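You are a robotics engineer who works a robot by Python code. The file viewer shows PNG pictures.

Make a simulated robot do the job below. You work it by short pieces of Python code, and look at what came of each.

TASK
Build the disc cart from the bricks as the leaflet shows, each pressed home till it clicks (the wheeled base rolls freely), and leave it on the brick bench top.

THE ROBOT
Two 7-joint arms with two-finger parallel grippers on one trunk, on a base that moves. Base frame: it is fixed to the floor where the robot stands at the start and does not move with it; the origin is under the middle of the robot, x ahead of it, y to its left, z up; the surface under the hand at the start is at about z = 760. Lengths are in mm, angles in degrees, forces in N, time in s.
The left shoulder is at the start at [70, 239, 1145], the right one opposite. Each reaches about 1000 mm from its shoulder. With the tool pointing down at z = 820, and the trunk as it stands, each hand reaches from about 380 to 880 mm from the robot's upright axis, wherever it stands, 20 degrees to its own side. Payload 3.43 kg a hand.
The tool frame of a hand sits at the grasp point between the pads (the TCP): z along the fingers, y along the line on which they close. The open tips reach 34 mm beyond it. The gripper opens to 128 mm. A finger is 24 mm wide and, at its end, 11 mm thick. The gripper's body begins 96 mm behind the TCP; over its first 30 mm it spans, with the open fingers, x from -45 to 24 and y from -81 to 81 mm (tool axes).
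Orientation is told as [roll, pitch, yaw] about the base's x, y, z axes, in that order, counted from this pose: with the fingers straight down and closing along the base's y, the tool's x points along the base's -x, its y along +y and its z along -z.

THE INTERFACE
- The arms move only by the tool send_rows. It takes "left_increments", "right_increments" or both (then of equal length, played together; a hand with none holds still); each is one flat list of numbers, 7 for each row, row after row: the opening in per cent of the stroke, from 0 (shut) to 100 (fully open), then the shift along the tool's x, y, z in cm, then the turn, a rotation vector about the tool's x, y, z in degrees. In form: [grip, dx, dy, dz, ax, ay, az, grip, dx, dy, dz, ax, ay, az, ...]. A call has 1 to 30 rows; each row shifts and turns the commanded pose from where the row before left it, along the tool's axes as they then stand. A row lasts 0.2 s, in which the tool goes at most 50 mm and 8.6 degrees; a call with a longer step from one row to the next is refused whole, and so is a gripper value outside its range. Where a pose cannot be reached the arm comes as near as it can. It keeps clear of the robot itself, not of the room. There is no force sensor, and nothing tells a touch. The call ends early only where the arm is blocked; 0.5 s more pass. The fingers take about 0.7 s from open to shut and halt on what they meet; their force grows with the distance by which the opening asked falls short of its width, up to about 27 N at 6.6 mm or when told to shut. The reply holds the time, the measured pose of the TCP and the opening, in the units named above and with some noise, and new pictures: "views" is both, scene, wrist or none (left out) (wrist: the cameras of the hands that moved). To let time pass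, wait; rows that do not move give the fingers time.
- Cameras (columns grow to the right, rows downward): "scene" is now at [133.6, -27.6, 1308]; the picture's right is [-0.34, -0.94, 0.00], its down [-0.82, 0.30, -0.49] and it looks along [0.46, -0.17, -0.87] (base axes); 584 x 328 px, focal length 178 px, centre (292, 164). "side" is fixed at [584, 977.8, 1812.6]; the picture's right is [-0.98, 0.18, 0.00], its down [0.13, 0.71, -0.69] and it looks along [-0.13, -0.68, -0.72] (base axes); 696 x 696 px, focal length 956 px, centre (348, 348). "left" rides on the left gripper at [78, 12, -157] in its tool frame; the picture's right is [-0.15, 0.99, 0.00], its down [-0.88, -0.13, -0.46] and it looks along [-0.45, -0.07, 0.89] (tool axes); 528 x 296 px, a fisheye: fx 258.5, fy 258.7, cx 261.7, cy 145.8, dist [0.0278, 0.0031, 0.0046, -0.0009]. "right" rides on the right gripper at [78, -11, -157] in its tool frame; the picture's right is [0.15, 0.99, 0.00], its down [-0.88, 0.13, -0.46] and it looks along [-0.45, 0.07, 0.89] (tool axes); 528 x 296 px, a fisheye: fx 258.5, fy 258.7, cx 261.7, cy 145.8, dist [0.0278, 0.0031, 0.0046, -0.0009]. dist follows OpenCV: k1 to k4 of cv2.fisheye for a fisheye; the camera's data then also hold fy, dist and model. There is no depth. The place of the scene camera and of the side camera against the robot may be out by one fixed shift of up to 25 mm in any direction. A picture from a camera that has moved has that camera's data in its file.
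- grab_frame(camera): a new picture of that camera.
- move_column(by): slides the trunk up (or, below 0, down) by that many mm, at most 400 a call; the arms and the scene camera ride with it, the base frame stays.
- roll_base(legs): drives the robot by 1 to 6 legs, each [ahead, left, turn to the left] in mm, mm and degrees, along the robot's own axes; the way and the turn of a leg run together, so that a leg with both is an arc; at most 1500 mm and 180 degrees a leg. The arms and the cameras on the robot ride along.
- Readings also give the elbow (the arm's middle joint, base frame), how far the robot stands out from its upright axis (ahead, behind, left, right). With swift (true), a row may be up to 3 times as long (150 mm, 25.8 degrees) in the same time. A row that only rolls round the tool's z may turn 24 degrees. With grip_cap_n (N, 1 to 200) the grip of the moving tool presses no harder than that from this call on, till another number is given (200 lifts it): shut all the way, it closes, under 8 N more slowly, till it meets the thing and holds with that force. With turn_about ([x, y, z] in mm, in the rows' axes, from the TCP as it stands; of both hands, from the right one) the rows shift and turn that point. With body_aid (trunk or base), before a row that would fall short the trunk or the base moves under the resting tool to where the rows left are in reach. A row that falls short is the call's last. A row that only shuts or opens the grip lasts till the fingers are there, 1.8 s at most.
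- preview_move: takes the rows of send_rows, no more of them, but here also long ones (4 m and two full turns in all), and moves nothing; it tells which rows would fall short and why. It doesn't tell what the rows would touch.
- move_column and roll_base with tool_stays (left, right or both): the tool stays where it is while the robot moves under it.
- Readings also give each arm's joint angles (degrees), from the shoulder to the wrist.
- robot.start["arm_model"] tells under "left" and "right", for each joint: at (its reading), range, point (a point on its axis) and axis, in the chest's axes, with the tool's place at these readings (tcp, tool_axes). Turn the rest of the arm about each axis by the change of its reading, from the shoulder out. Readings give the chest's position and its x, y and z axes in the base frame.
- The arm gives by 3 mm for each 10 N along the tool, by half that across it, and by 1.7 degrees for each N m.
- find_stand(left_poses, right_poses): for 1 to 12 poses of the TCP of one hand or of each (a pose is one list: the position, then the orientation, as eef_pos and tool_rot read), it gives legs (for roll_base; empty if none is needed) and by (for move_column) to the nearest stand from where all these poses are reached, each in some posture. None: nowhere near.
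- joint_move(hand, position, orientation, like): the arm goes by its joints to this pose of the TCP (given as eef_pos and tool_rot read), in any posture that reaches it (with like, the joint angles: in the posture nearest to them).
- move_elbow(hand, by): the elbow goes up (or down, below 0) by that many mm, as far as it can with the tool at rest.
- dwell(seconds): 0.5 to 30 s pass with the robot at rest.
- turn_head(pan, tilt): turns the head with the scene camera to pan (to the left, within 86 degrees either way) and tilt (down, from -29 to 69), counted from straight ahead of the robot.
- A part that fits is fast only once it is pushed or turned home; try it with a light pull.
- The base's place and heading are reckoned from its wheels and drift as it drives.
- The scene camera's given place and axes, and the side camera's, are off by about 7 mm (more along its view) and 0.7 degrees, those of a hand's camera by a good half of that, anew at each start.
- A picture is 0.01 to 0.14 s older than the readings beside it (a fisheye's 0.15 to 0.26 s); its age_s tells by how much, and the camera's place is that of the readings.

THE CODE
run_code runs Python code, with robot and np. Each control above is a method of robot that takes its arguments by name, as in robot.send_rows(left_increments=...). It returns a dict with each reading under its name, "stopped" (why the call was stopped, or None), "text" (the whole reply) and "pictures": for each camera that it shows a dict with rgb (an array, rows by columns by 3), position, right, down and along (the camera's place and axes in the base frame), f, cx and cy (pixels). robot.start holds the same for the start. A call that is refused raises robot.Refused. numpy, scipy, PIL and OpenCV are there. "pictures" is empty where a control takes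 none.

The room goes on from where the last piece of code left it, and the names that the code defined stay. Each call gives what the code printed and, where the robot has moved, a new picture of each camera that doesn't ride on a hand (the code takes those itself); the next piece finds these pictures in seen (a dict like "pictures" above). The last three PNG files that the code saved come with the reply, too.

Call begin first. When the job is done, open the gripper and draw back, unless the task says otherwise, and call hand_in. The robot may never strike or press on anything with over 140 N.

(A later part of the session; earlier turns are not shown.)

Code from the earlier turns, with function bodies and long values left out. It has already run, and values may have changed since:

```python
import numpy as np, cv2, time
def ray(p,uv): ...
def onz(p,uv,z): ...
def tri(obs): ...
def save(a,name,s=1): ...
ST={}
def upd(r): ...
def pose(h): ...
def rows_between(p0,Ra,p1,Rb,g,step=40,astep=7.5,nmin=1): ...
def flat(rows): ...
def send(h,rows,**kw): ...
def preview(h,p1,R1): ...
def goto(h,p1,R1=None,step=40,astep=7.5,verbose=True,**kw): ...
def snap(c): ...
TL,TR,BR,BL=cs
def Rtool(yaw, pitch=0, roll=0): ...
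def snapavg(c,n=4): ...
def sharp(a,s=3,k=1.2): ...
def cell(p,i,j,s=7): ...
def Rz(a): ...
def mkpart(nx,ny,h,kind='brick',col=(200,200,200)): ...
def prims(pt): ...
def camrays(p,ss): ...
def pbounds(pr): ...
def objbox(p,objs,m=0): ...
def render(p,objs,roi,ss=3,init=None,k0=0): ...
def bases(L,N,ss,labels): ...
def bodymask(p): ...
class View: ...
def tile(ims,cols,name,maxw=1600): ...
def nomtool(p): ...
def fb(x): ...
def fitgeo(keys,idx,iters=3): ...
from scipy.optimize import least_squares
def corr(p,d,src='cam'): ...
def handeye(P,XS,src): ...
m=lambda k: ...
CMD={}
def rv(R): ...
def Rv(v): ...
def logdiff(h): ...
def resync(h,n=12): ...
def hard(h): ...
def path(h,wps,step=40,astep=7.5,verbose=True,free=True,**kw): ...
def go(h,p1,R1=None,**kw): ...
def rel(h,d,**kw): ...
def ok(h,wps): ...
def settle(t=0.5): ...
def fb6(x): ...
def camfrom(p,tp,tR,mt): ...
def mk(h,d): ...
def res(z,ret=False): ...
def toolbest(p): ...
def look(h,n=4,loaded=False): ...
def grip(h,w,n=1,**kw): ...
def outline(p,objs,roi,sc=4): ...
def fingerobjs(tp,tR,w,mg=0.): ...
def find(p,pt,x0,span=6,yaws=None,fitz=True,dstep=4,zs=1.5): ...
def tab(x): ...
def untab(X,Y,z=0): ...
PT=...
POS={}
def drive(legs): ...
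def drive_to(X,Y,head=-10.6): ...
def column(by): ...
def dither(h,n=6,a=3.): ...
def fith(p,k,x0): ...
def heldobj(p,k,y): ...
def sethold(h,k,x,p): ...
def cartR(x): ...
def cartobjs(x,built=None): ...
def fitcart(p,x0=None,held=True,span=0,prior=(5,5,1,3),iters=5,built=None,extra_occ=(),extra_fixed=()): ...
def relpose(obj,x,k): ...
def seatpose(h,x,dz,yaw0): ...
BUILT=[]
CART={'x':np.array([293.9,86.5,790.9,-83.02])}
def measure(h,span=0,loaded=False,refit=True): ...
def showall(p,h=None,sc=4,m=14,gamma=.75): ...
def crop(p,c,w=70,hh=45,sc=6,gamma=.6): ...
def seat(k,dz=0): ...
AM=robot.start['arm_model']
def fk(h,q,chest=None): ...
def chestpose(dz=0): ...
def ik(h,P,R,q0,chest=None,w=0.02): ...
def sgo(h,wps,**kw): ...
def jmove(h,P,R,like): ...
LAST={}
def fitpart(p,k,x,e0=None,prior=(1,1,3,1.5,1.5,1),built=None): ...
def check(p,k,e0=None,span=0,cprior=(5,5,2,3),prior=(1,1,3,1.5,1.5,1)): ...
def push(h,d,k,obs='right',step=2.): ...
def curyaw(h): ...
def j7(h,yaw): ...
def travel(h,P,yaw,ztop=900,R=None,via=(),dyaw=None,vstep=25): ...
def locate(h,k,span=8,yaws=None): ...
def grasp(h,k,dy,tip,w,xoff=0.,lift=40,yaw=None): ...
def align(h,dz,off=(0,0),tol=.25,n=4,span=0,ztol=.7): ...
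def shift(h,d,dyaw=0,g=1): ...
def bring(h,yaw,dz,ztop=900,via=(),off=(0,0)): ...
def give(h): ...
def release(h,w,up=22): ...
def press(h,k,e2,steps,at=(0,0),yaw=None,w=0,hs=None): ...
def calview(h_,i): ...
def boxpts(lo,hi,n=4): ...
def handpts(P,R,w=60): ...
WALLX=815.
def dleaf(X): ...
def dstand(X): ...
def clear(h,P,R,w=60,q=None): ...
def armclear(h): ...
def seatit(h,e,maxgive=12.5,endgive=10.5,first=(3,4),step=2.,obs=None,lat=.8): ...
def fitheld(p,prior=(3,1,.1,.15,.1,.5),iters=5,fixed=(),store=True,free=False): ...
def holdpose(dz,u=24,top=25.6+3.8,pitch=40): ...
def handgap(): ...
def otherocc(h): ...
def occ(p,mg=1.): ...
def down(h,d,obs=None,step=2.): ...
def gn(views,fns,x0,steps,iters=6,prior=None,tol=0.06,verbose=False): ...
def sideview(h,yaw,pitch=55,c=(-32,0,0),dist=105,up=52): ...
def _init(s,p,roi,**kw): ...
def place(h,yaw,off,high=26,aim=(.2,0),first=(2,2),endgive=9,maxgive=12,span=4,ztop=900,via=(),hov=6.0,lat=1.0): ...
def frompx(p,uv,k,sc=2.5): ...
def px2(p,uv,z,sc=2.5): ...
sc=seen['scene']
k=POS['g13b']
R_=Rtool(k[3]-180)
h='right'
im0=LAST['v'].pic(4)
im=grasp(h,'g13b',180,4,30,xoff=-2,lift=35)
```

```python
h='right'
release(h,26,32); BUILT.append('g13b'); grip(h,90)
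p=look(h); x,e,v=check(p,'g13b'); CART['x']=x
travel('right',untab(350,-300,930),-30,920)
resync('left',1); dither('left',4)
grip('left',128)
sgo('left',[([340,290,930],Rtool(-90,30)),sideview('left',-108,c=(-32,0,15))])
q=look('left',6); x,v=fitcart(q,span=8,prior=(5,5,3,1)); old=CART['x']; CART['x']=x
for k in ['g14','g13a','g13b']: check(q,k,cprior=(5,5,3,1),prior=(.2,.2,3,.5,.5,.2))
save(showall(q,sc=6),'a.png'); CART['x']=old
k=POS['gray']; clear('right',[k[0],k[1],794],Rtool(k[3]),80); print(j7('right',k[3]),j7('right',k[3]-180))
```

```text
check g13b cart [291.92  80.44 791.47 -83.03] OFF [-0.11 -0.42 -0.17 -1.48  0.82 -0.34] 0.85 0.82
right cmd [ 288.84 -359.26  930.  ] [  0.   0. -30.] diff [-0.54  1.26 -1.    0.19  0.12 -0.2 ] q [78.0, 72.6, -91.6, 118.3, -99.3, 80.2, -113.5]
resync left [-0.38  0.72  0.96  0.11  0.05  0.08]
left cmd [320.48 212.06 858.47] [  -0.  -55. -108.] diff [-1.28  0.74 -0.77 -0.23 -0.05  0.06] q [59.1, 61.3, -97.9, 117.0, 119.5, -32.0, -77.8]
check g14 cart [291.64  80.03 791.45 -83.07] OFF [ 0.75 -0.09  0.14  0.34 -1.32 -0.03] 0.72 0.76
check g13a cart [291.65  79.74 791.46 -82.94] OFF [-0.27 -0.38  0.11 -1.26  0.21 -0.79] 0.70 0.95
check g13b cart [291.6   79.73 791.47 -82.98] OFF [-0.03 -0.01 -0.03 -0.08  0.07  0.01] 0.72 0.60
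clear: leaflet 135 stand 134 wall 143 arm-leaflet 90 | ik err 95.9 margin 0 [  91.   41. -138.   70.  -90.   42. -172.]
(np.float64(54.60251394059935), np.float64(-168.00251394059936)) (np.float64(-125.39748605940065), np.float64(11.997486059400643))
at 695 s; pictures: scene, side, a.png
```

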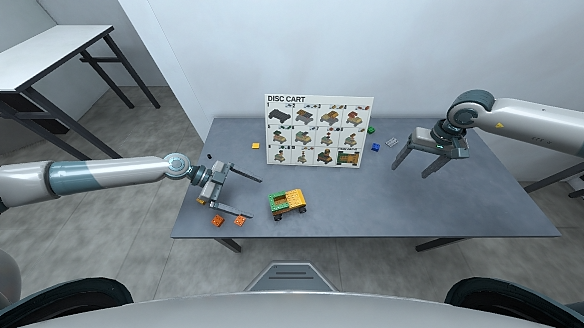

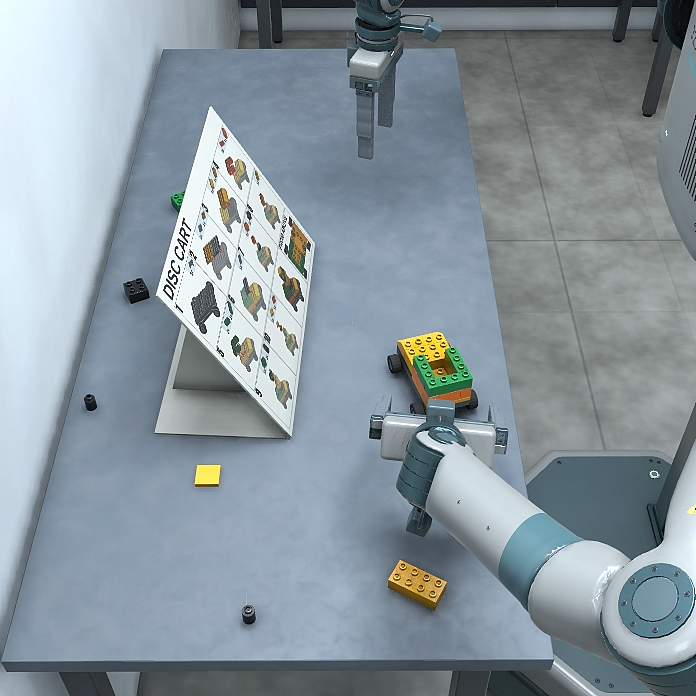

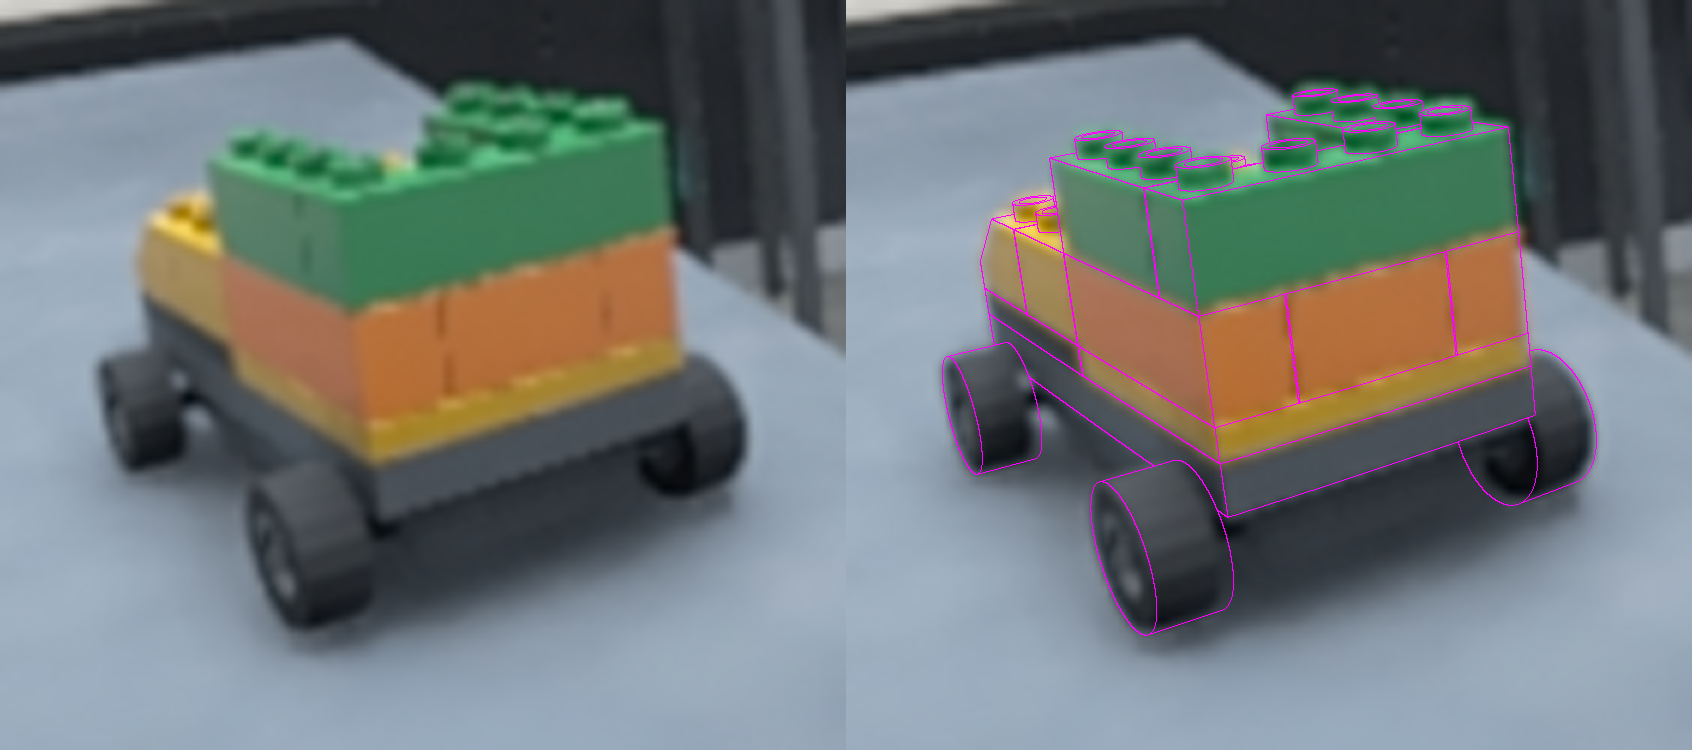

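```python
sgo('left',[([340,290,930],Rtool(-90,30)),(untab(330,470,960),Rtool(-83))])
h='right'; k=POS['gray']; R_=Rtool(k[3]-180)
clear(h,[k[0],k[1],794],R_,80,q=[75,40,-88,60,-100,75,-20])
travel(h,[k[0],k[1],850],k[3]-180,920); armclear(h)
locate(h,'gray'); im0=LAST['v'].pic(4); save(LAST['p']['rgb'][::-1,::-1],'b.png',2)
im=grasp(h,'gray',180,1.2,78,lift=50)
tile([im0,im],1,'a.png')
```

```text
left cmd [410.83 401.28 960.  ] [  0.   0. -83.] diff [-1.83  0.72 -0.4  -0.17 -0.22  0.  ] q [95.3, 66.9, -108.2, 126.8, 83.3, -77.8, -12.5]
clear: leaflet 135 stand 119 wall 104 arm-leaflet 142 | ik err 0.0 margin 26 [ 70.  33. -86.  28. -91.  72. -41.]
right cmd [ 527.34 -493.74  850.  ] [   0.     0.  -155.4] diff [ 0.46  0.94 -0.4  -0.09 -0.04 -0.1 ] q [74.3, 40.0, -87.0, 42.3, -92.8, 76.1, -32.5]
now: hand-leaflet 129 arm-leaflet 153 wall 104 elbow [204.8, -412.9, 1167.0]
found gray [ 526.87 -493.25  758.17   24.89] score 0.81 in tool [-0.39 -0.42 91.61]
found gray [ 526.64 -493.14  759.16   24.98] score 0.79 in tool [-0.44 -0.08 49.64]
gripped gray w 62.8 [-0.48  0.25 35.2   0.    0.   -0.18] 0.76
lifted w 62.8 [-0.5   0.25 35.18  0.    0.03  0.  ] 0.64
at 710 s; pictures: scene, side, b.png, a.png
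```

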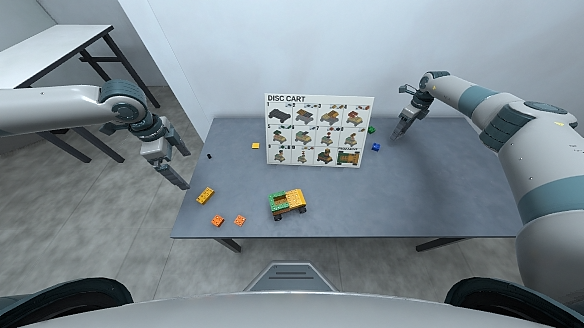

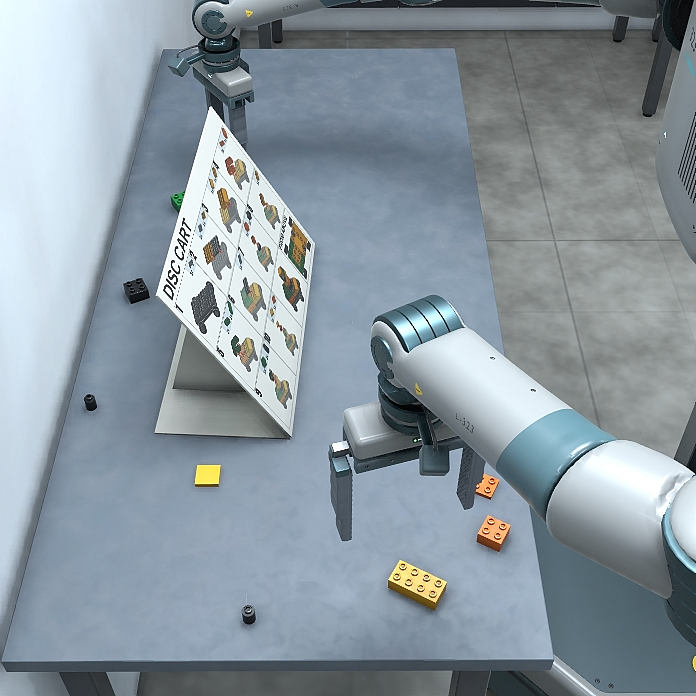

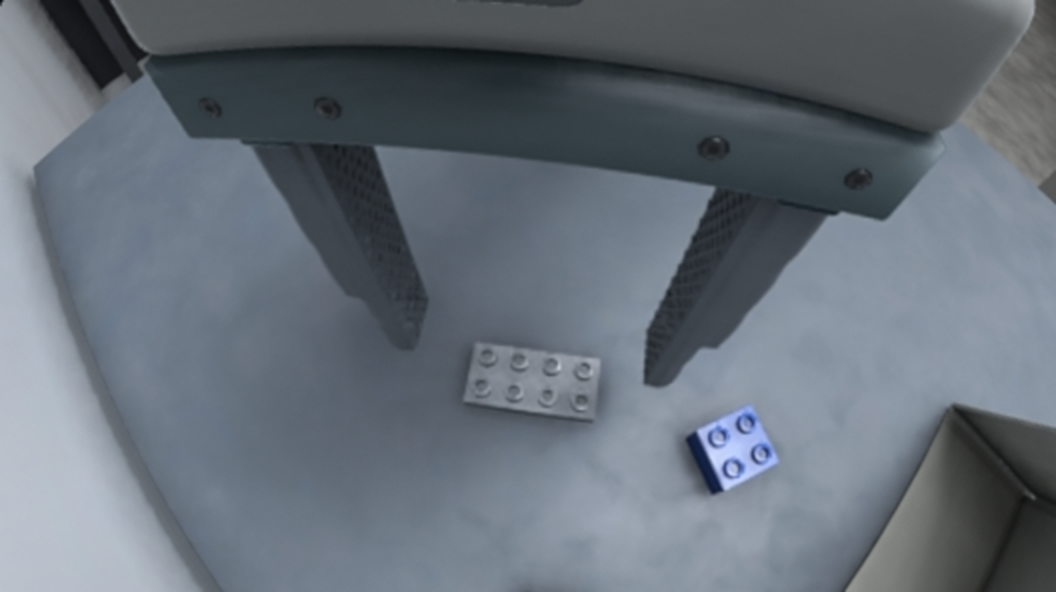

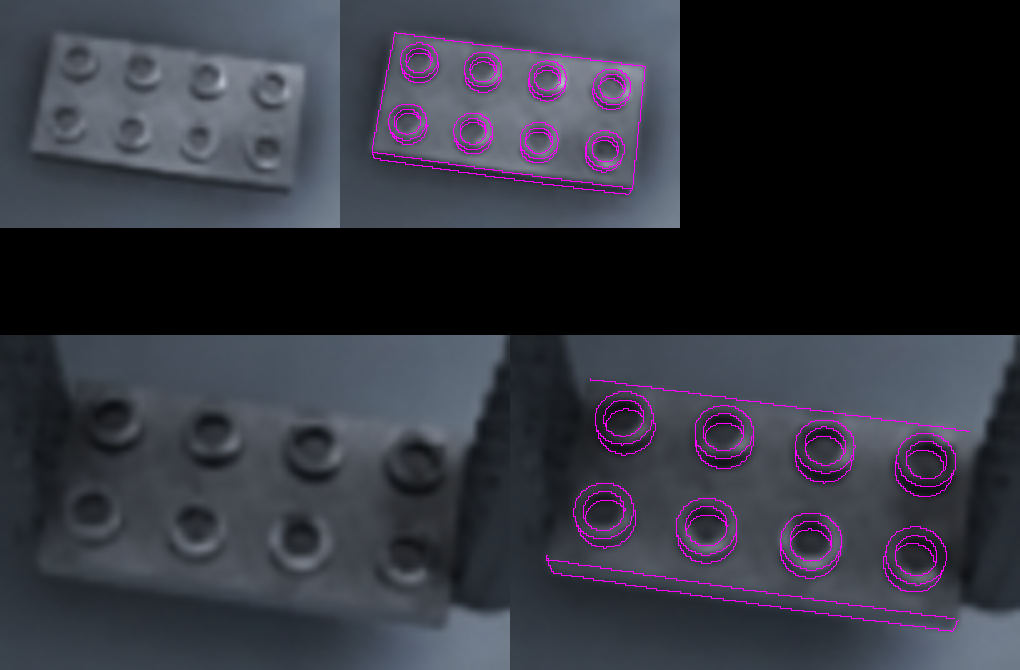

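```python
place('right',-83,(1.5,0),span=4,ztop=920,aim=(.1,0),via=[untab(480,-380,920),untab(340,-250,920)],first=(3,3),endgive=10.5,maxgive=12.5,high=27)
```

```text
right cmd [293.73  63.53 883.25] [  0.     0.   -83.03] diff [ 1.57  1.37 -2.45  0.04 -0.3  -0.17] q [73.1, 17.3, -97.7, 122.0, -110.9, 87.9, -1.0]
held [-0.39  0.25 35.2   0.    0.01  0.  ] cart [291.37  80.59 791.51 -83.  ] 0.84 | OFF [ 1.21  0.84 29.93  0.18  0.   -0.15]
held [-0.41  0.25 35.22  0.    0.05  0.  ] cart [291.41  80.18 792.11 -82.9 ] 0.84 | OFF [ 1.06 -0.12 27.03  0.12  0.12 -0.1 ]
held [-0.37  0.25 35.15  0.    0.03  0.  ] cart [291.78  80.06 791.9  -82.89] 0.83 | OFF [ 0.99 -0.37  6.87  0.19  0.14 -0.17]
held [-0.39  0.25 35.15  0.    0.04  0.  ] cart [291.7   80.16 792.18 -83.02] 0.82 | OFF [ 0.15 -0.14  6.05  0.09  0.06  0.41]
held [-0.39  0.25 35.13  0.   -0.01  0.  ] cart [291.51  80.33 791.88 -82.98] 0.83 | OFF [ 0.56  0.73  6.31  0.03  0.02 -0.1 ]
held [-0.39  0.25 35.14  0.    0.03  0.  ] cart [291.73  80.61 792.22 -82.93] 0.83 | OFF [ 0.43 -0.39  5.41  0.1  -0.01 -0.13]
held [-0.38  0.25 35.14  0.    0.    0.  ] cart [292.03  80.6  792.36 -83.  ] 0.82 | OFF [-0.27 -0.19  5.51  0.08  0.09 -0.06]
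cmdz 854.4 read [0.24 0.86 1.26] | held [-0.4  35.16  0.07] | cart [291.66  81.22 792.   -83.11] | OFF [ 0.   -0.1   2.94  0.04  0.17 -0.03] w 62.8
   -> give 2.7 slip -0.0 dz 2.94
cmdz 851.4 read [0.24 1.26 3.91] | held [-0.39 35.07  0.03] | cart [291.65  81.65 791.95 -83.09] | OFF [-0.01 -0.08  2.73  0.06  0.18 -0.02] w 62.8
   -> give 5.4 slip 0.1 dz 2.73
cmdz 849.4 read [0.59 1.76 5.41] | held [-0.39 35.07  0.1 ] | cart [291.95  82.16 791.65 -83.08] | OFF [-0.02 -0.07  2.53  0.01  0.3  -0.  ] w 62.8
   -> give 7.2 slip 0.1 dz 2.53
cmdz 847.4 read [1.64 2.31 6.26] | held [-0.38 35.04  0.09] | cart [293.    82.73 790.69 -83.21] | OFF [-0.04  0.    2.37  0.07  0.33  0.01] w 62.8
   -> give 9.0 slip 0.1 dz 2.37
cmdz 845.4 read [1.09 1.26 6.16] | held [-0.39 35.06  0.04] | cart [292.41  81.66 791.15 -83.2 ] | OFF [-0.02 -0.01 -0.21 -0.02  0.25  0.03] w 62.8
   -> give 8.4 slip 0.1 dz -0.21
cmdz 843.4 read [1.09 2.46 7.91] | held [-0.4  35.1   0.08] | cart [292.37  82.8  790.94 -83.12] | OFF [ 0.02 -0.01 -0.29 -0.05  0.16  0.02] w 62.8
   -> give 10.4 slip 0.0 dz -0.29
HOME True
at 731 s; pictures: scene, side, a.png
```

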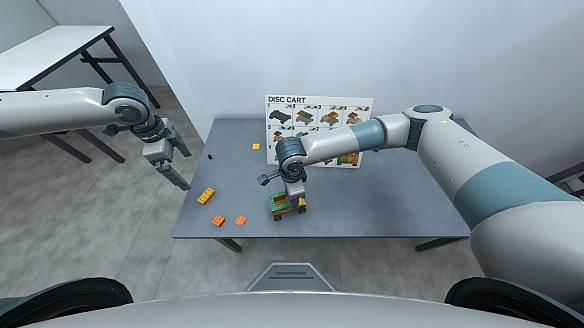

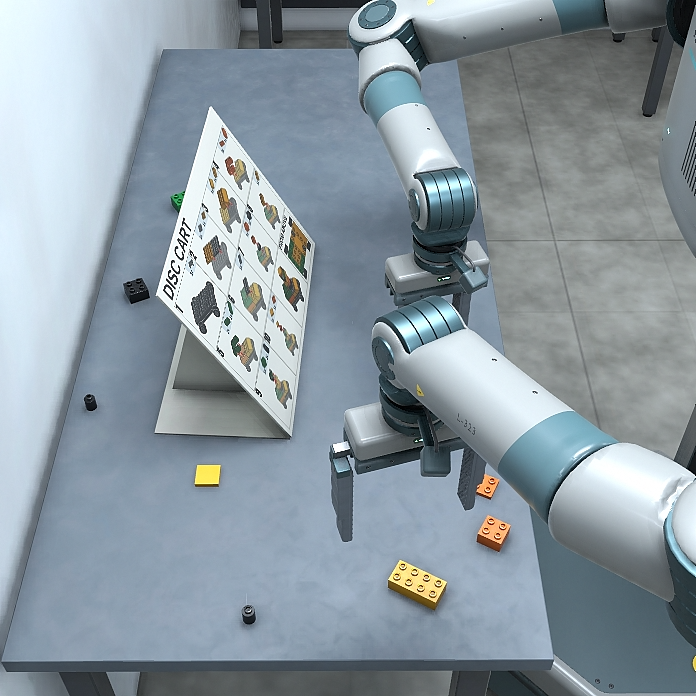

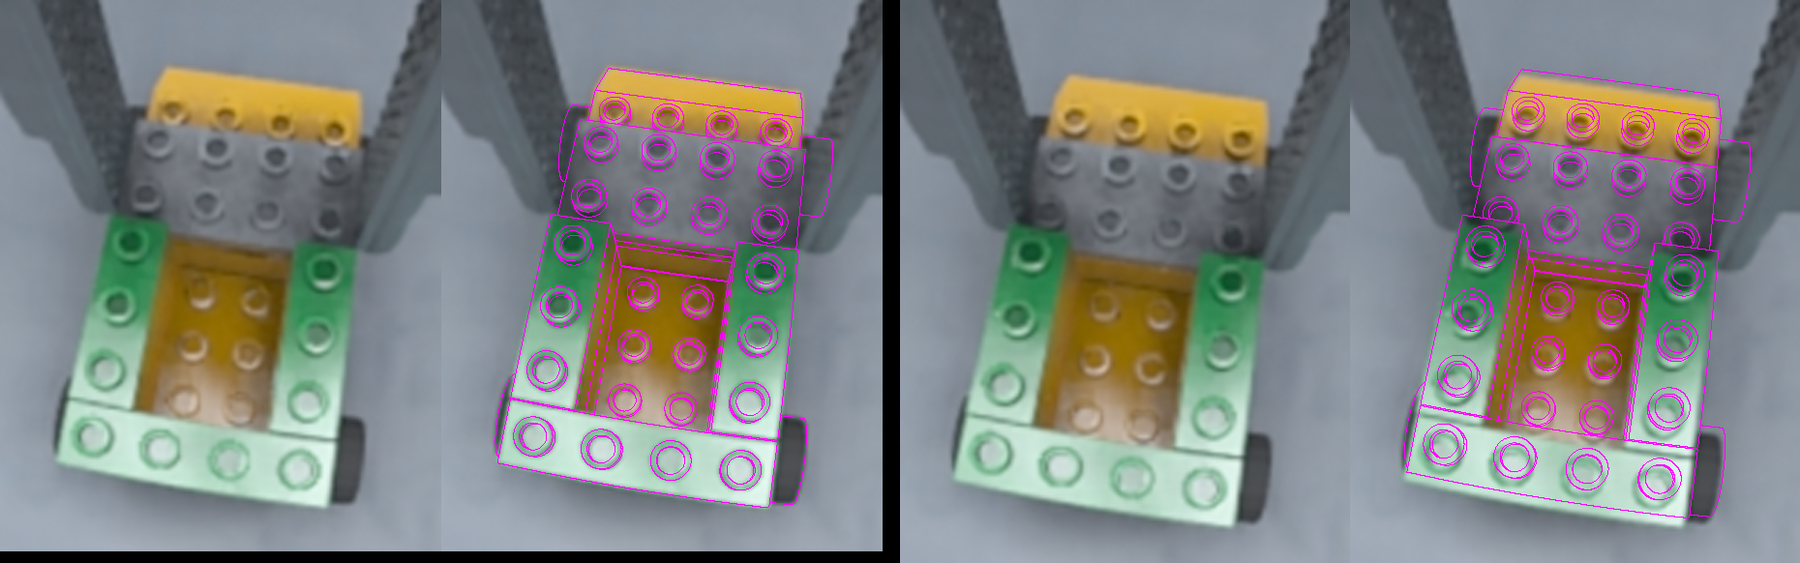

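```python
release(h,78,32); BUILT.append('gray'); grip(h,90)
p=look(h); x,e,v=check(p,'gray'); CART['x']=x
# body width from the hand camera
for uv in [(527-188/2,295-137/2),(527-885/2,295-218/2),(527-145/2,295-60/2),(527-945/2,295-137/2)]:
    d=p['R'].T@ray(p,uv)[0]; o=p['R'].T@(p['position']-p['P']); print('rail corner',o+d*(24-o[0])/d[0])
print('leaflet in table coords',[tab(c).round(0) for c in (TL,TR,BR,BL)])
def chest_at(X,Y,z,head=-10.6): return untab(X+4,Y,z),Rz(head)
def ikp(h,P,R,q0,chest,zel):
    rg=np.array(AM[h]['range'])
    def f(q):
        p,r,pts=fk(h,q,chest); return np.r_[p-P,5*rv(r@R.T),0.05*(pts[3][2]-zel)]
    s=least_squares(f,np.clip(q0,rg[:,0]+4,rg[:,1]-4),bounds=(rg[:,0]+3,rg[:,1]-3),max_nfev=60); pts=fk(h,s.x,chest)[2]
    fa=pts[3]+np.linspace(0,1,25)[:,None]*(pts[5]-pts[3]); ua=pts[1]+np.linspace(0,1,12)[:,None]*(pts[3]-pts[1])
    return s.x,np.linalg.norm(s.fun[:6]),min(dleaf(fa).min()-48,dleaf(ua).min()-65),pts[3]
k=POS['k22']; P_=np.r_[k[:2],798]; R_=Rtool(k[3]-90)
for cz in (1265,1350,1420):
  for X in (-20,20):
    for Y in (-450,-300,-150,0):
        q,e_,c,el=ikp('right',P_,R_,np.array([75,10,-95,40,-95,65,-90.]),chest_at(X,Y,cz),cz-70)
        print(cz,X,Y,q.round(0),'err %.0f clear %.0f'%(e_,c),tab(el).round(0),el[2].round(0))
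```

```text
check gray cart [291.67  81.2  791.62 -83.09] OFF [-0.39 -0.07  0.44 -0.03  1.03  0.15] 0.84 0.84
rail corner [ 24.    62.15 -99.18]
rail corner [ 24.   -61.9  -99.22]
rail corner [  24.     60.45 -118.16]
rail corner [  24.    -60.48 -118.84]
leaflet in table coords [array([625., 223.]), array([ 600., -188.]), array([ 449., -180.]), array([475., 235.])]
1265 -20 -450 [  69.  -20.  -90.   38. -110.   59.  -57.] err 175 clear 8 [ 414. -513.] 1125.0
1265 -20 -300 [  70.  -20.  -90.   27. -105.   66.  -68.] err 86 clear -16 [ 417. -363.] 1134.0
1265 -20 -150 [ 72. -20. -99.  10. -91.  70. -86.] err 20 clear -9 [ 419. -214.] 1139.0
1265 -20 0 [  83.   -2. -136.   38.  -54.   58.  -85.] err 0 clear 20 [ 470. -201.] 1195.0
1265 20 -450 [  68.  -20.  -90.   41. -111.   62.  -54.] err 157 clear 4 [ 452. -513.] 1120.0
1265 20 -300 [  69.  -20.  -90.   30. -106.   69.  -65.] err 64 clear -11 [ 455. -363.] 1129.0
1265 20 -150 [  81.  -19. -144.   27.  -45.   61.  -79.] err 0 clear 16 [ 479. -235.] 1177.0
1265 20 0 [  82.    7. -120.   56.  -77.   60.  -70.] err 0 clear 29 [ 512. -262.] 1195.0
1350 -20 -450 [  62.  -20.  -90.   35. -115.   54.  -58.] err 193 clear 24 [ 395. -513.] 1170.0
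1350 -20 -300 [  63.  -20.  -90.   24. -110.   59.  -70.] err 106 clear -10 [ 399. -363.] 1177.0
1350 -20 -150 [  65.  -19.  -93.   10. -100.   62.  -86.] err 44 clear -1 [ 405. -221.] 1181.0
1350 -20 0 [  66.   -9. -104.   10.  -85.   64.  -97.] err 6 clear 6 [ 429. -144.] 1175.0
1350 20 -450 [  61.  -20.  -90.   38. -117.   56.  -55.] err 175 clear 14 [ 432. -513.] 1163.0
1350 20 -300 [  62.  -20.  -90.   27. -111.   62.  -67.] err 84 clear -2 [ 436. -363.] 1171.0
1350 20 -150 [  63.  -20.  -83.   10. -111.   66.  -85.] err 17 clear 7 [ 439. -213.] 1177.0
1350 20 0 [  78.   -3. -144.   41.  -51.   49.  -83.] err 0 clear 39 [ 502. -196.] 1242.0
1420 -20 -450 [  57.  -20.  -90.   32. -119.   49.  -59.] err 213 clear 46 [ 378. -512.] 1210.0
1420 -20 -300 [  58.  -20.  -90.   21. -113.   53.  -71.] err 129 clear -6 [ 382. -362.] 1217.0
1420 -20 -150 [ 60. -18. -97.  10. -99.  55. -85.] err 69 clear 3 [ 391. -228.] 1218.0
1420 -20 0 [ 60.  -8. -99.  10. -91.  57. -97.] err 32 clear 9 [ 412. -147.] 1211.0
1420 20 -450 [  56.  -20.  -90.   35. -121.   51.  -57.] err 194 clear 31 [ 414. -512.] 1203.0
1420 20 -300 [  57.  -20.  -90.   24. -115.   55.  -68.] err 106 clear 1 [ 418. -362.] 1210.0
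1420 20 -150 [  58.  -19.  -93.   10. -104.   58.  -84.] err 43 clear 11 [ 425. -220.] 1213.0
1420 20 0 [  62.   -9. -128.   12.  -62.   56.  -95.] err 4 clear 20 [ 451. -148.] 1209.0
at 736 s; pictures: scene, side
```

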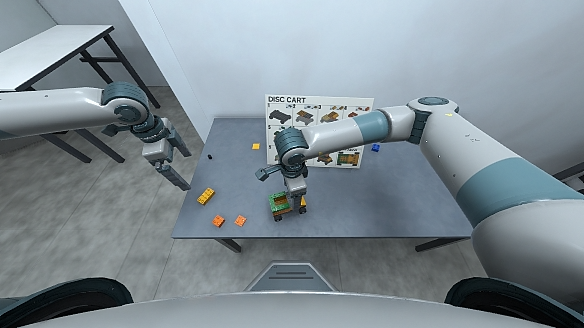

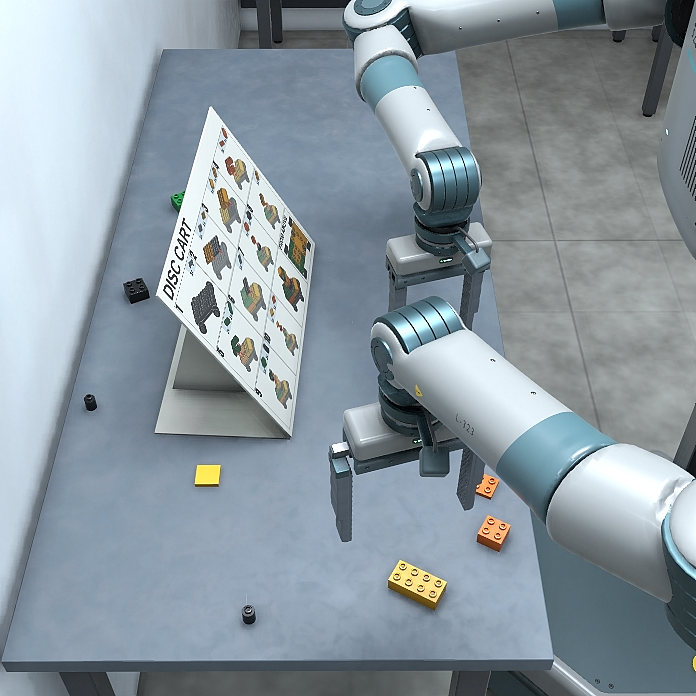

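```python
def handclear(P,R,w):
    X=handpts(P,R,w); return dleaf(X).min(),WALLX-(X@Rz(10.6).T)[:,0].max(),X[:,2].min()-759
k=POS['k22']
print('upright',handclear(P_,R_,46))
for cz in (1200,1265,1330):
    for Y in (50,130,210):
        for dzel in (-140,-60):
            q,e_,c,el=ikp('right',P_,R_,np.array([75,10,-95,40,-95,65,-90.]),chest_at(0,Y,cz),cz+dzel)
            print(cz,Y,q.round(0),'err %.0f clear %.0f'%(e_,c),tab(el).round(0),el[2].round(0))
for yaw,pit in [(79.4,35),(-100.6,-35)]:
    R2=Rtool(yaw,pit); P2=np.r_[k[:2],759+12]-R2@np.array([0,0,28.]); print('lean',yaw,pit,handclear(P2,R2,56))
    for cz in (1200,1265):
        for Y in (-150,-50,50):
            q,e_,c,el=ikp('right',P2,R2,np.array([75,10,-95,40,-95,45,100 if yaw>0 else -80.]),chest_at(-20,Y,cz),cz-110)
            print(cz,Y,q.round(0),'err %.0f clear %.0f'%(e_,c),tab(el).round(0),el[2].round(0))
```

```text
upright (np.float64(66.08328872793182), np.float64(13.134017939440696), np.float64(5.0))
1200 50 [  69.   15.  -75.   59. -112.   88.  -75.] err 0 clear -35 [ 466. -269.] 1060.0
1200 50 [  83.   15. -106.   59.  -87.   71.  -72.] err 0 clear 4 [ 486. -269.] 1140.0
1200 130 [  68.   23.  -74.   63. -111.   88.  -80.] err 0 clear -36 [ 451. -247.] 1060.0
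1200 130 [  82.   23. -104.   63.  -88.   71.  -77.] err 0 clear 1 [ 471. -248.] 1140.0
1200 210 [  67.   29.  -71.   63. -111.   88.  -86.] err 0 clear -36 [ 431. -212.] 1060.0
1200 210 [  82.   30. -103.   63.  -88.   71.  -84.] err 0 clear -2 [ 451. -215.] 1140.0
1265 50 [  70.   13.  -90.   52. -103.   76.  -76.] err 0 clear -5 [ 469. -254.] 1125.0
1265 50 [  84.    8. -127.   52.  -70.   58.  -78.] err 0 clear 28 [ 492. -227.] 1205.0
1265 130 [  70.   21.  -88.   56. -103.   76.  -81.] err 0 clear -7 [ 455. -232.] 1125.0
1265 130 [  84.   17. -123.   56.  -74.   58.  -81.] err 0 clear 25 [ 482. -210.] 1205.0
1265 210 [  68.   27.  -85.   56. -103.   76.  -88.] err 0 clear -9 [ 438. -198.] 1125.0
1265 210 [  84.   24. -123.   56.  -74.   58.  -88.] err 0 clear 22 [ 466. -180.] 1205.0
1330 50 [  72.    7. -111.   41.  -84.   62.  -82.] err 0 clear 19 [ 474. -213.] 1190.0
1330 50 [  80.    1. -144.   41.  -49.   50.  -88.] err 0 clear 34 [ 487. -177.] 1236.0
1330 130 [  71.   16. -107.   46.  -88.   62.  -85.] err 0 clear 18 [ 465. -196.] 1190.0
1330 130 [  82.    9. -144.   46.  -50.   47.  -92.] err 0 clear 36 [ 487. -154.] 1247.0
1330 210 [  71.   22. -105.   46.  -88.   62.  -92.] err 0 clear 15 [ 451. -164.] 1190.0
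1330 210 [  82.   15. -144.   46.  -49.   47.  -99.] err 0 clear 35 [ 480. -123.] 1248.0
lean 79.4 35 (np.float64(90.77024317069271), np.float64(18.145941677151313), np.float64(0.20217049805353327))
1200 -150 [  76.    4. -100.   41.  -58.   54.  113.] err 0 clear 47 [ 464. -390.] 1090.0
1200 -50 [ 75.  16. -97.  50. -60.  56. 110.] err 0 clear 41 [ 455. -376.] 1090.0
1200 50 [ 74.  24. -95.  51. -59.  60. 103.] err 0 clear 26 [ 436. -338.] 1090.0
1265 -150 [  77.   -7. -144.   26.   -2.   50.   89.] err 0 clear 24 [ 456. -321.] 1147.0
1265 -50 [  77.    8. -125.   39.  -25.   49.   91.] err 0 clear 27 [ 462. -325.] 1155.0
1265 50 [  77.   17. -121.   40.  -28.   53.   86.] err 0 clear 14 [ 451. -292.] 1155.0
lean -100.6 -35 (np.float64(90.77024317069271), np.float64(18.145941677151313), np.float64(0.20217049805353327))
1200 -150 [  76.    4. -100.   41.  -58.   54.  -67.] err 0 clear 47 [ 464. -390.] 1090.0
1200 -50 [ 75.  16. -97.  50. -60.  56. -70.] err 0 clear 41 [ 455. -376.] 1090.0
1200 50 [ 74.  24. -95.  51. -59.  60. -77.] err 0 clear 26 [ 436. -338.] 1090.0
1265 -150 [  77.   -7. -144.   26.   -2.   50.  -91.] err 0 clear 24 [ 456. -321.] 1147.0
1265 -50 [  77.    8. -125.   39.  -25.   49.  -89.] err 0 clear 27 [ 462. -325.] 1155.0
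1265 50 [  77.   17. -121.   40.  -28.   53.  -94.] err 0 clear 14 [ 451. -292.] 1155.0
at 736 s; pictures: none, as the robot has not moved
```

```python
def drive2(X,Y):
    drive_to(X,Y)
    for h_ in CMD: resync(h_,1)
travel('right',untab(290,-150,1020),-100.6,960)
sgo('left',[(untab(270,470,1030),None)])
print(ST['chest position'])
column(1200-ST['chest position'][2])
drive2(-25,-130)
dither('right',4)
k=POS['k22']
for pit in (-40,-45,-50):
    R2=Rtool(-100.6,pit); P2=np.r_[k[:2],759+14]-R2@np.array([0,0,26.]); print(pit,handclear(P2,R2,56))
    for ze in (1020,1060,1100):
        q,e_,c,el=ikp('right',P2,R2,np.array([75,10,-95,40,-95,45,-80.]),chestpose(),ze); print(q.round(0),'err %.0f clear %.0f'%(e_,c),tab(el).round(0),el[2].round(0))
```

```text
right cmd [ 257.46 -200.79 1020.  ] [   0.     0.  -100.6] diff [-0.26  1.09 -1.8   0.06 -0.21  0.1 ] q [82.5, 59.4, -84.0, 137.7, -93.2, 92.3, -11.8]
left cmd [ 351.85  412.31 1030.  ] [  0.   0. -83.] diff [-0.95  2.29 -0.6  -0.19 -0.12 -0.1 ] q [98.1, 73.4, -100.0, 137.7, 89.6, -86.5, -8.7]
[-105.2, 140.7, 1269.3]
left diff after column [-0.25  1.59 -1.3  -0.2  -0.02 -0.1 ]
right diff after column [ 1.54  0.69 -1.4  -0.04 -0.2   0.1 ]
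[-103.3, 139.6, 1202.2]
left diff after drive [ 1.27  2.43 -0.3  -0.3  -0.03  0.3 ]
right diff after drive [ 5.21  0.08 -1.9  -0.06 -0.29  0.5 ]
base [ -53.  -121.6  -10.6] table [ -29.73 -129.27]
resync right [ 0.04  0.46  1.04  0.08  0.21 -0.02]
-40 (np.float64(94.58717295283071), np.float64(18.145941677151313), np.float64(0.1581931388096791))
[ 62.   5. -60.  41. -91.  68. -69.] err 0 clear 57 [ 433. -378.] 1020.0
[ 70.   8. -85.  41. -66.  58. -71.] err 0 clear 59 [ 448. -391.] 1060.0
[  77.    7. -109.   41.  -40.   50.  -78.] err 0 clear 56 [ 461. -386.] 1100.0
-45 (np.float64(103.43440517010923), np.float64(18.145941677151313), np.float64(-0.142135623730951))
[ 63.   7. -64.  40. -81.  64. -74.] err 0 clear 72 [ 432. -388.] 1020.0
[ 70.   9. -90.  40. -54.  55. -78.] err 0 clear 74 [ 448. -398.] 1060.0
[  78.    7. -115.   40.  -25.   49.  -88.] err 0 clear 69 [ 461. -389.] 1100.0
-50 (np.float64(111.80532085216899), np.float64(18.145941677151313), np.float64(-0.33483419492006306))
[ 63.   8. -68.  38. -70.  62. -80.] err 0 clear 85 [ 432. -394.] 1020.0
[ 71.   9. -96.  38. -41.  54. -87.] err 0 clear 86 [ 448. -400.] 1060.0
[  78.    6. -124.   38.   -7.   50.  -98.] err 0 clear 79 [ 461. -385.] 1100.0
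at 748 s; pictures: scene, side
```

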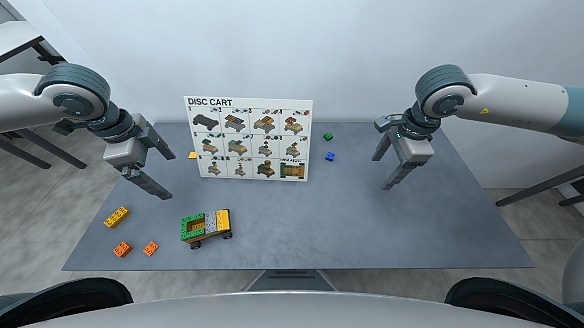

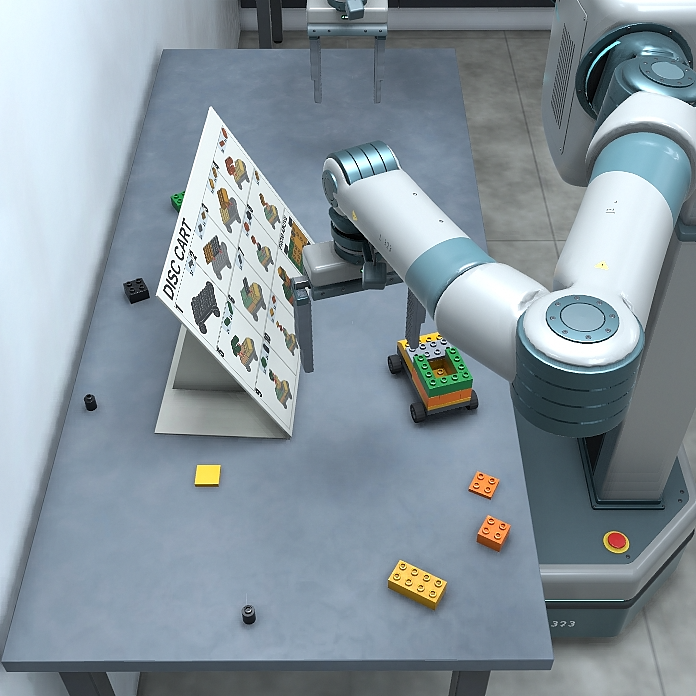

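```python
h='right'; grip(h,56); R2=Rtool(-100.6,-45)
def cornerpose(X,Y,z,R,sx=-12): return untab(X,Y,z)-R@np.array([sx,0,34.5])
sgo(h,[(cornerpose(560,-380,880,R2),R2),(cornerpose(722,-280,835,R2),R2,25)]); armclear(h)
p=look(h); x,v=find(p,PT['g22'],np.r_[untab(690,-298,759),0],span=8,yaws=np.arange(0,90,15),zs=.7); POS['g22']=x; print('g22',x,tab(x),v.score)
save(p['rgb'][::-1,::-1],'a.png',2)
sgo(h,[(cornerpose(725,-130,810,R2),R2,20)]); armclear(h)
locate(h,'k22'); print(tab(POS['k22'])); save(LAST['p']['rgb'][::-1,::-1],'b.png',2)
```

```text
right cmd [ 655.25 -423.67  867.88] [   0.    45.  -100.6] diff [ 0.05 -0.23  0.62 -0.03 -0.14  0.06] q [68.8, 32.9, -73.0, 59.1, -64.4, 69.2, -75.8]
now: hand-leaflet 158 arm-leaflet 246 wall 31 elbow [288.2, -632.7, 1079.3]
g22 [ 620.05 -419.63  759.73   21.32] [ 686.66 -298.41] 0.8427319258762822
right cmd [ 685.79 -276.78  842.88] [   0.    45.  -100.6] diff [-0.29  0.38 -1.38 -0.03 -0.14 -0.04] q [68.8, 20.1, -77.3, 57.0, -68.4, 60.1, -67.8]
now: hand-leaflet 92 arm-leaflet 117 wall 29 elbow [337.5, -555.6, 1061.9]
found k22 [ 707.54 -198.4   757.65   16.85] score 0.84 in tool [ -2.87   6.79 117.14]
[731.96 -64.86]
at 755 s; pictures: scene, side, a.png, b.png
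```

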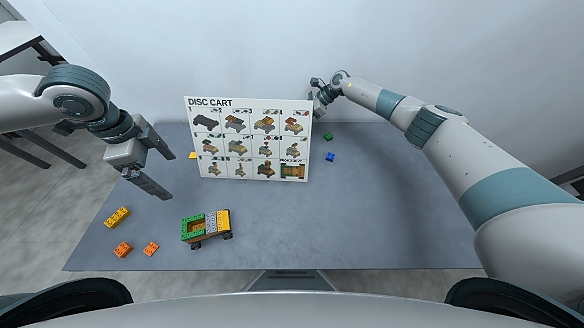

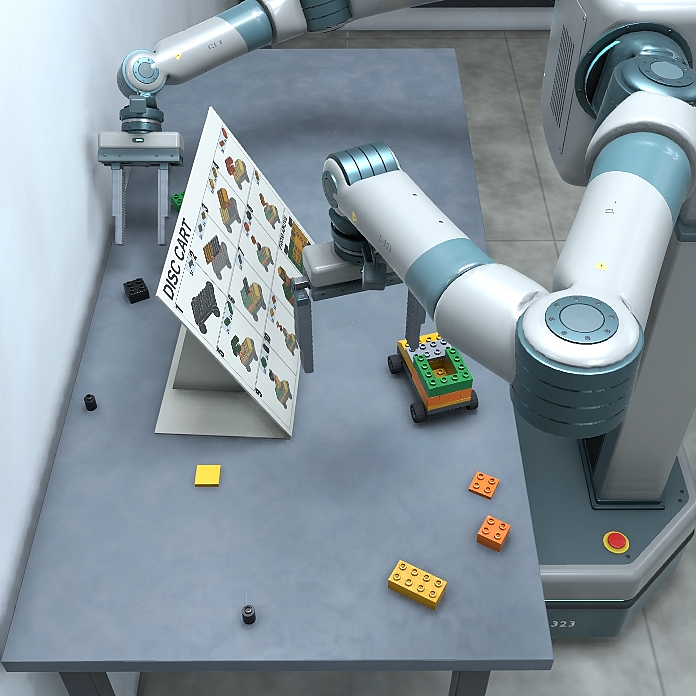

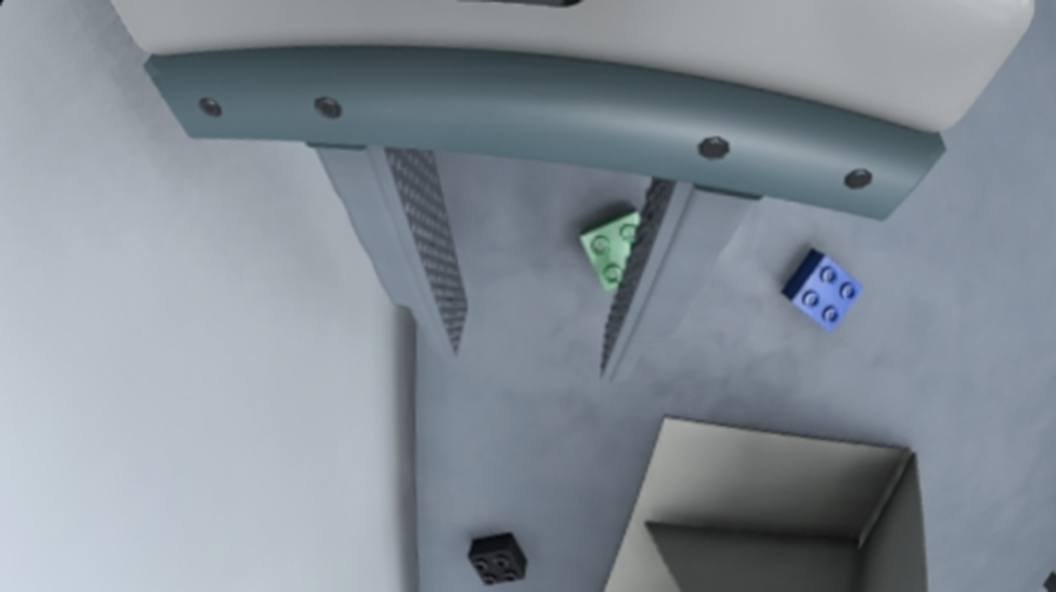

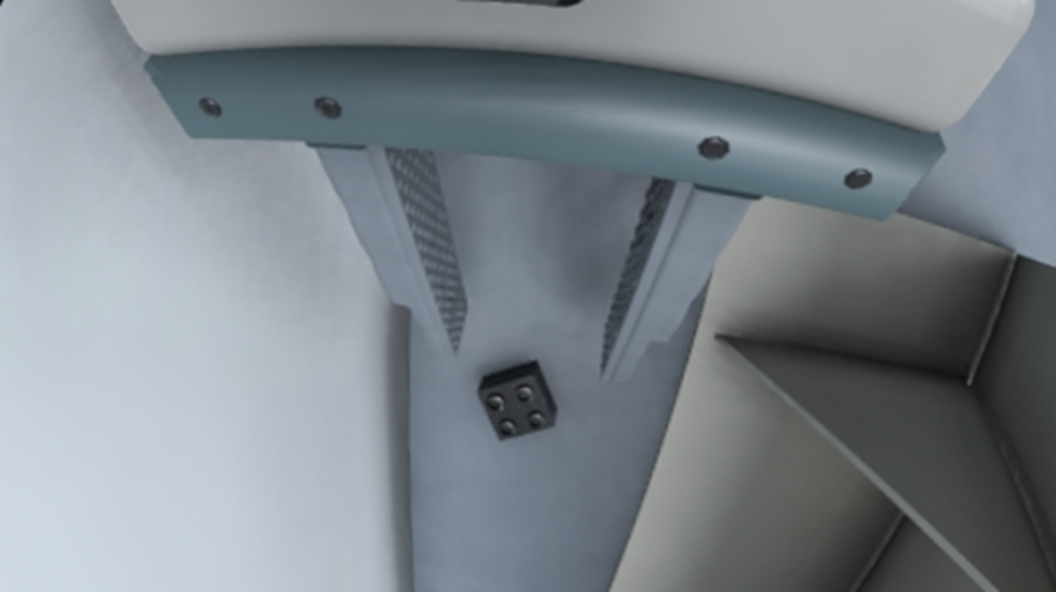

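```python
X_,Y_=tab(POS['k22'])
sgo(h,[(cornerpose(X_-2,Y_,790,R2),R2,15)]); locate(h,'k22',span=0); X_,Y_=tab(POS['k22']); zt=POS['k22'][2]; print(X_,Y_,zt)
sgo(h,[(cornerpose(X_-2,Y_,max(zt,758)+3.5,R2),R2,8)]); armclear(h)
print(grip(h,0)); p=look(h); ZC=CMD[h][0][2]; im0=crop(p,POS['k22'][:3]+[0,0,10],60,45,5)
rel(h,[0,0,35],step=10); p=look(h); print(p['w']); im1=crop(p,POS['k22'][:3]+[0,0,45],60,45,5)
tile([im0,im1],2,'a.png')
```

```text
right cmd [ 702.64 -213.67  822.88] [   0.    45.  -100.6] diff [ 0.26  0.77  0.22 -0.03 -0.14 -0.04] q [68.2, 11.9, -77.9, 49.6, -69.6, 58.1, -68.1]
found k22 [ 707.52 -199.05  758.74   16.73] score 0.73 in tool [-34.97   1.85  56.06]
732.0594227449692 -65.50927917299617 758.7392465990163
right cmd [ 702.62 -214.33  795.12] [   0.    45.  -100.6] diff [ 1.58  0.83  0.48 -0.03 -0.14 -0.04] q [66.3, 10.2, -77.4, 45.4, -69.2, 57.8, -71.9]
now: hand-leaflet 97 arm-leaflet 70 wall 22 elbow [358.6, -482.7, 1042.6]
41.3
right cmd [ 702.62 -214.33  830.12] [   0.    45.  -100.6] diff [ 0.78 -0.27  0.38 -0.2   0.04 -0.2 ] q [68.7, 12.4, -77.8, 50.6, -69.8, 58.5, -67.0]
41.3
at 763 s; pictures: scene, side, a.png
```

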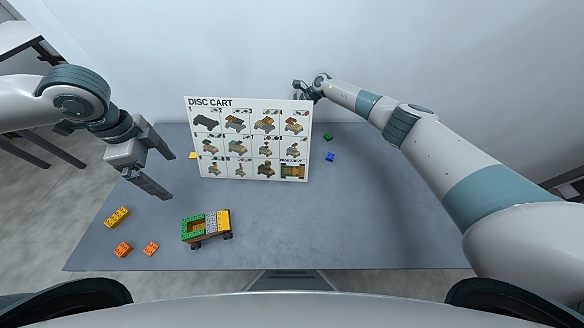

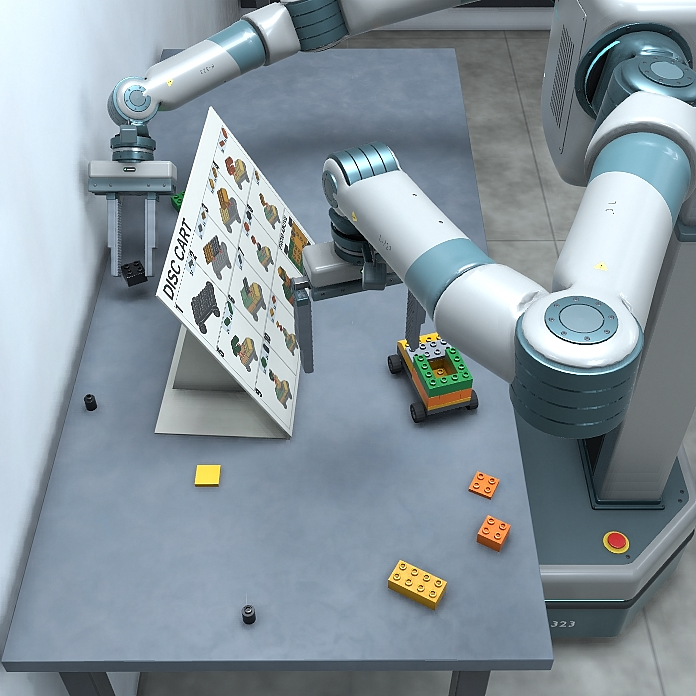

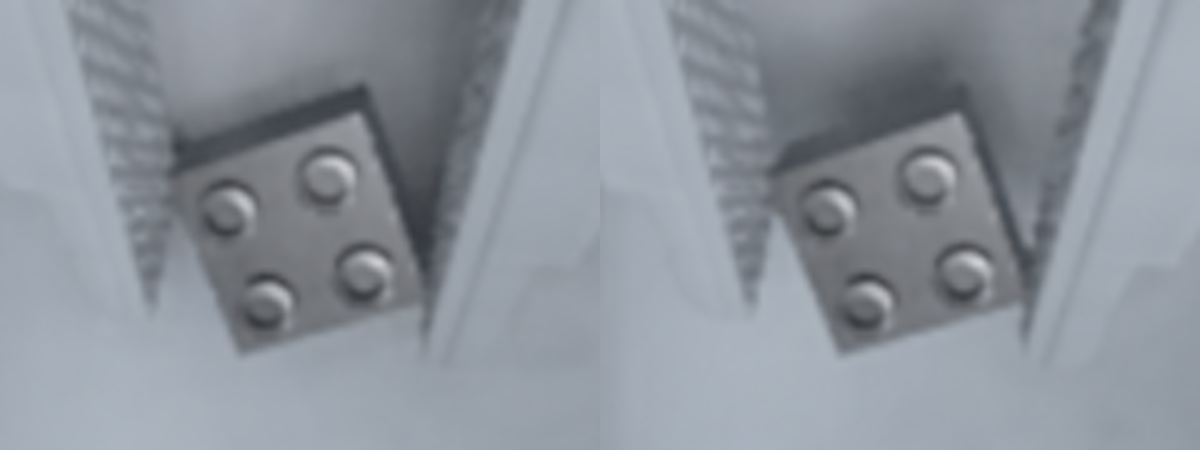

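```python
sgo(h,[(cornerpose(724,-300,820,R2),R2,18)]); print(ST['right_width'])
sgo(h,[(cornerpose(580,-390,825,R2),R2,20),(cornerpose(400,-280,790,R2),R2,20)]); print(ST['right_width']); armclear(h)
P_=cornerpose(400,-280,760,R2); P_[2]=ZC+0.3
sgo(h,[(P_,R2,6)]); p=look(h); im0=crop(p,untab(400,-280,770),60,45,5)
grip(h,58); rel(h,[0,0,45],step=10)
POS['k22']=np.r_[untab(400,-280,759),POS['k22'][3]]
k=POS['k22']; sgo(h,[(np.r_[k[:2],860],Rtool(k[3]-90))]); armclear(h)
locate(h,'k22',yaws=k[3]+np.array([-15,0,15]))
tile([im0,LAST['v'].pic(6)],2,'a.png')
```

```text
right cmd [ 653.53 -443.7   852.88] [   0.    45.  -100.6] diff [ 0.67  0.3   0.42 -0.2   0.04 -0.2 ] q [68.3, 33.1, -73.6, 55.7, -62.9, 70.1, -79.7]
41.3
right cmd [ 338.74 -364.44  822.88] [   0.    45.  -100.6] diff [ 0.26  0.14 -1.08 -0.2   0.04 -0.2 ] q [52.6, 64.2, -82.0, 124.6, -88.2, 40.7, -44.0]
41.3
now: hand-leaflet 81 arm-leaflet 266 wall 353 elbow [80.7, -766.0, 1075.6]
right cmd [ 338.74 -364.44  795.42] [   0.    45.  -100.6] diff [-0.54  0.04 -0.82 -0.    0.   -0.1 ] q [50.1, 62.9, -82.7, 121.9, -89.0, 38.9, -46.4]
right cmd [ 338.74 -364.44  840.42] [   0.    45.  -100.6] diff [ 1.26 -1.36 -0.42 -0.09  0.09 -0.13] q [54.5, 64.8, -81.8, 126.0, -87.5, 41.7, -42.5]
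right cmd [ 341.67 -348.8   860.  ] [  0.     0.   -73.27] diff [ 0.63  0.    0.    0.09 -0.29  0.07] q [75.4, 40.3, -92.3, 132.8, -106.6, 88.9, -24.4]
now: hand-leaflet 71 arm-leaflet 177 wall 348 elbow [262.4, -680.2, 1111.3]
found k22 [ 341.92 -350.24  757.61   16.28] score 0.78 in tool [ -1.35  -0.56 102.53]
at 778 s; pictures: scene, side, a.png
```

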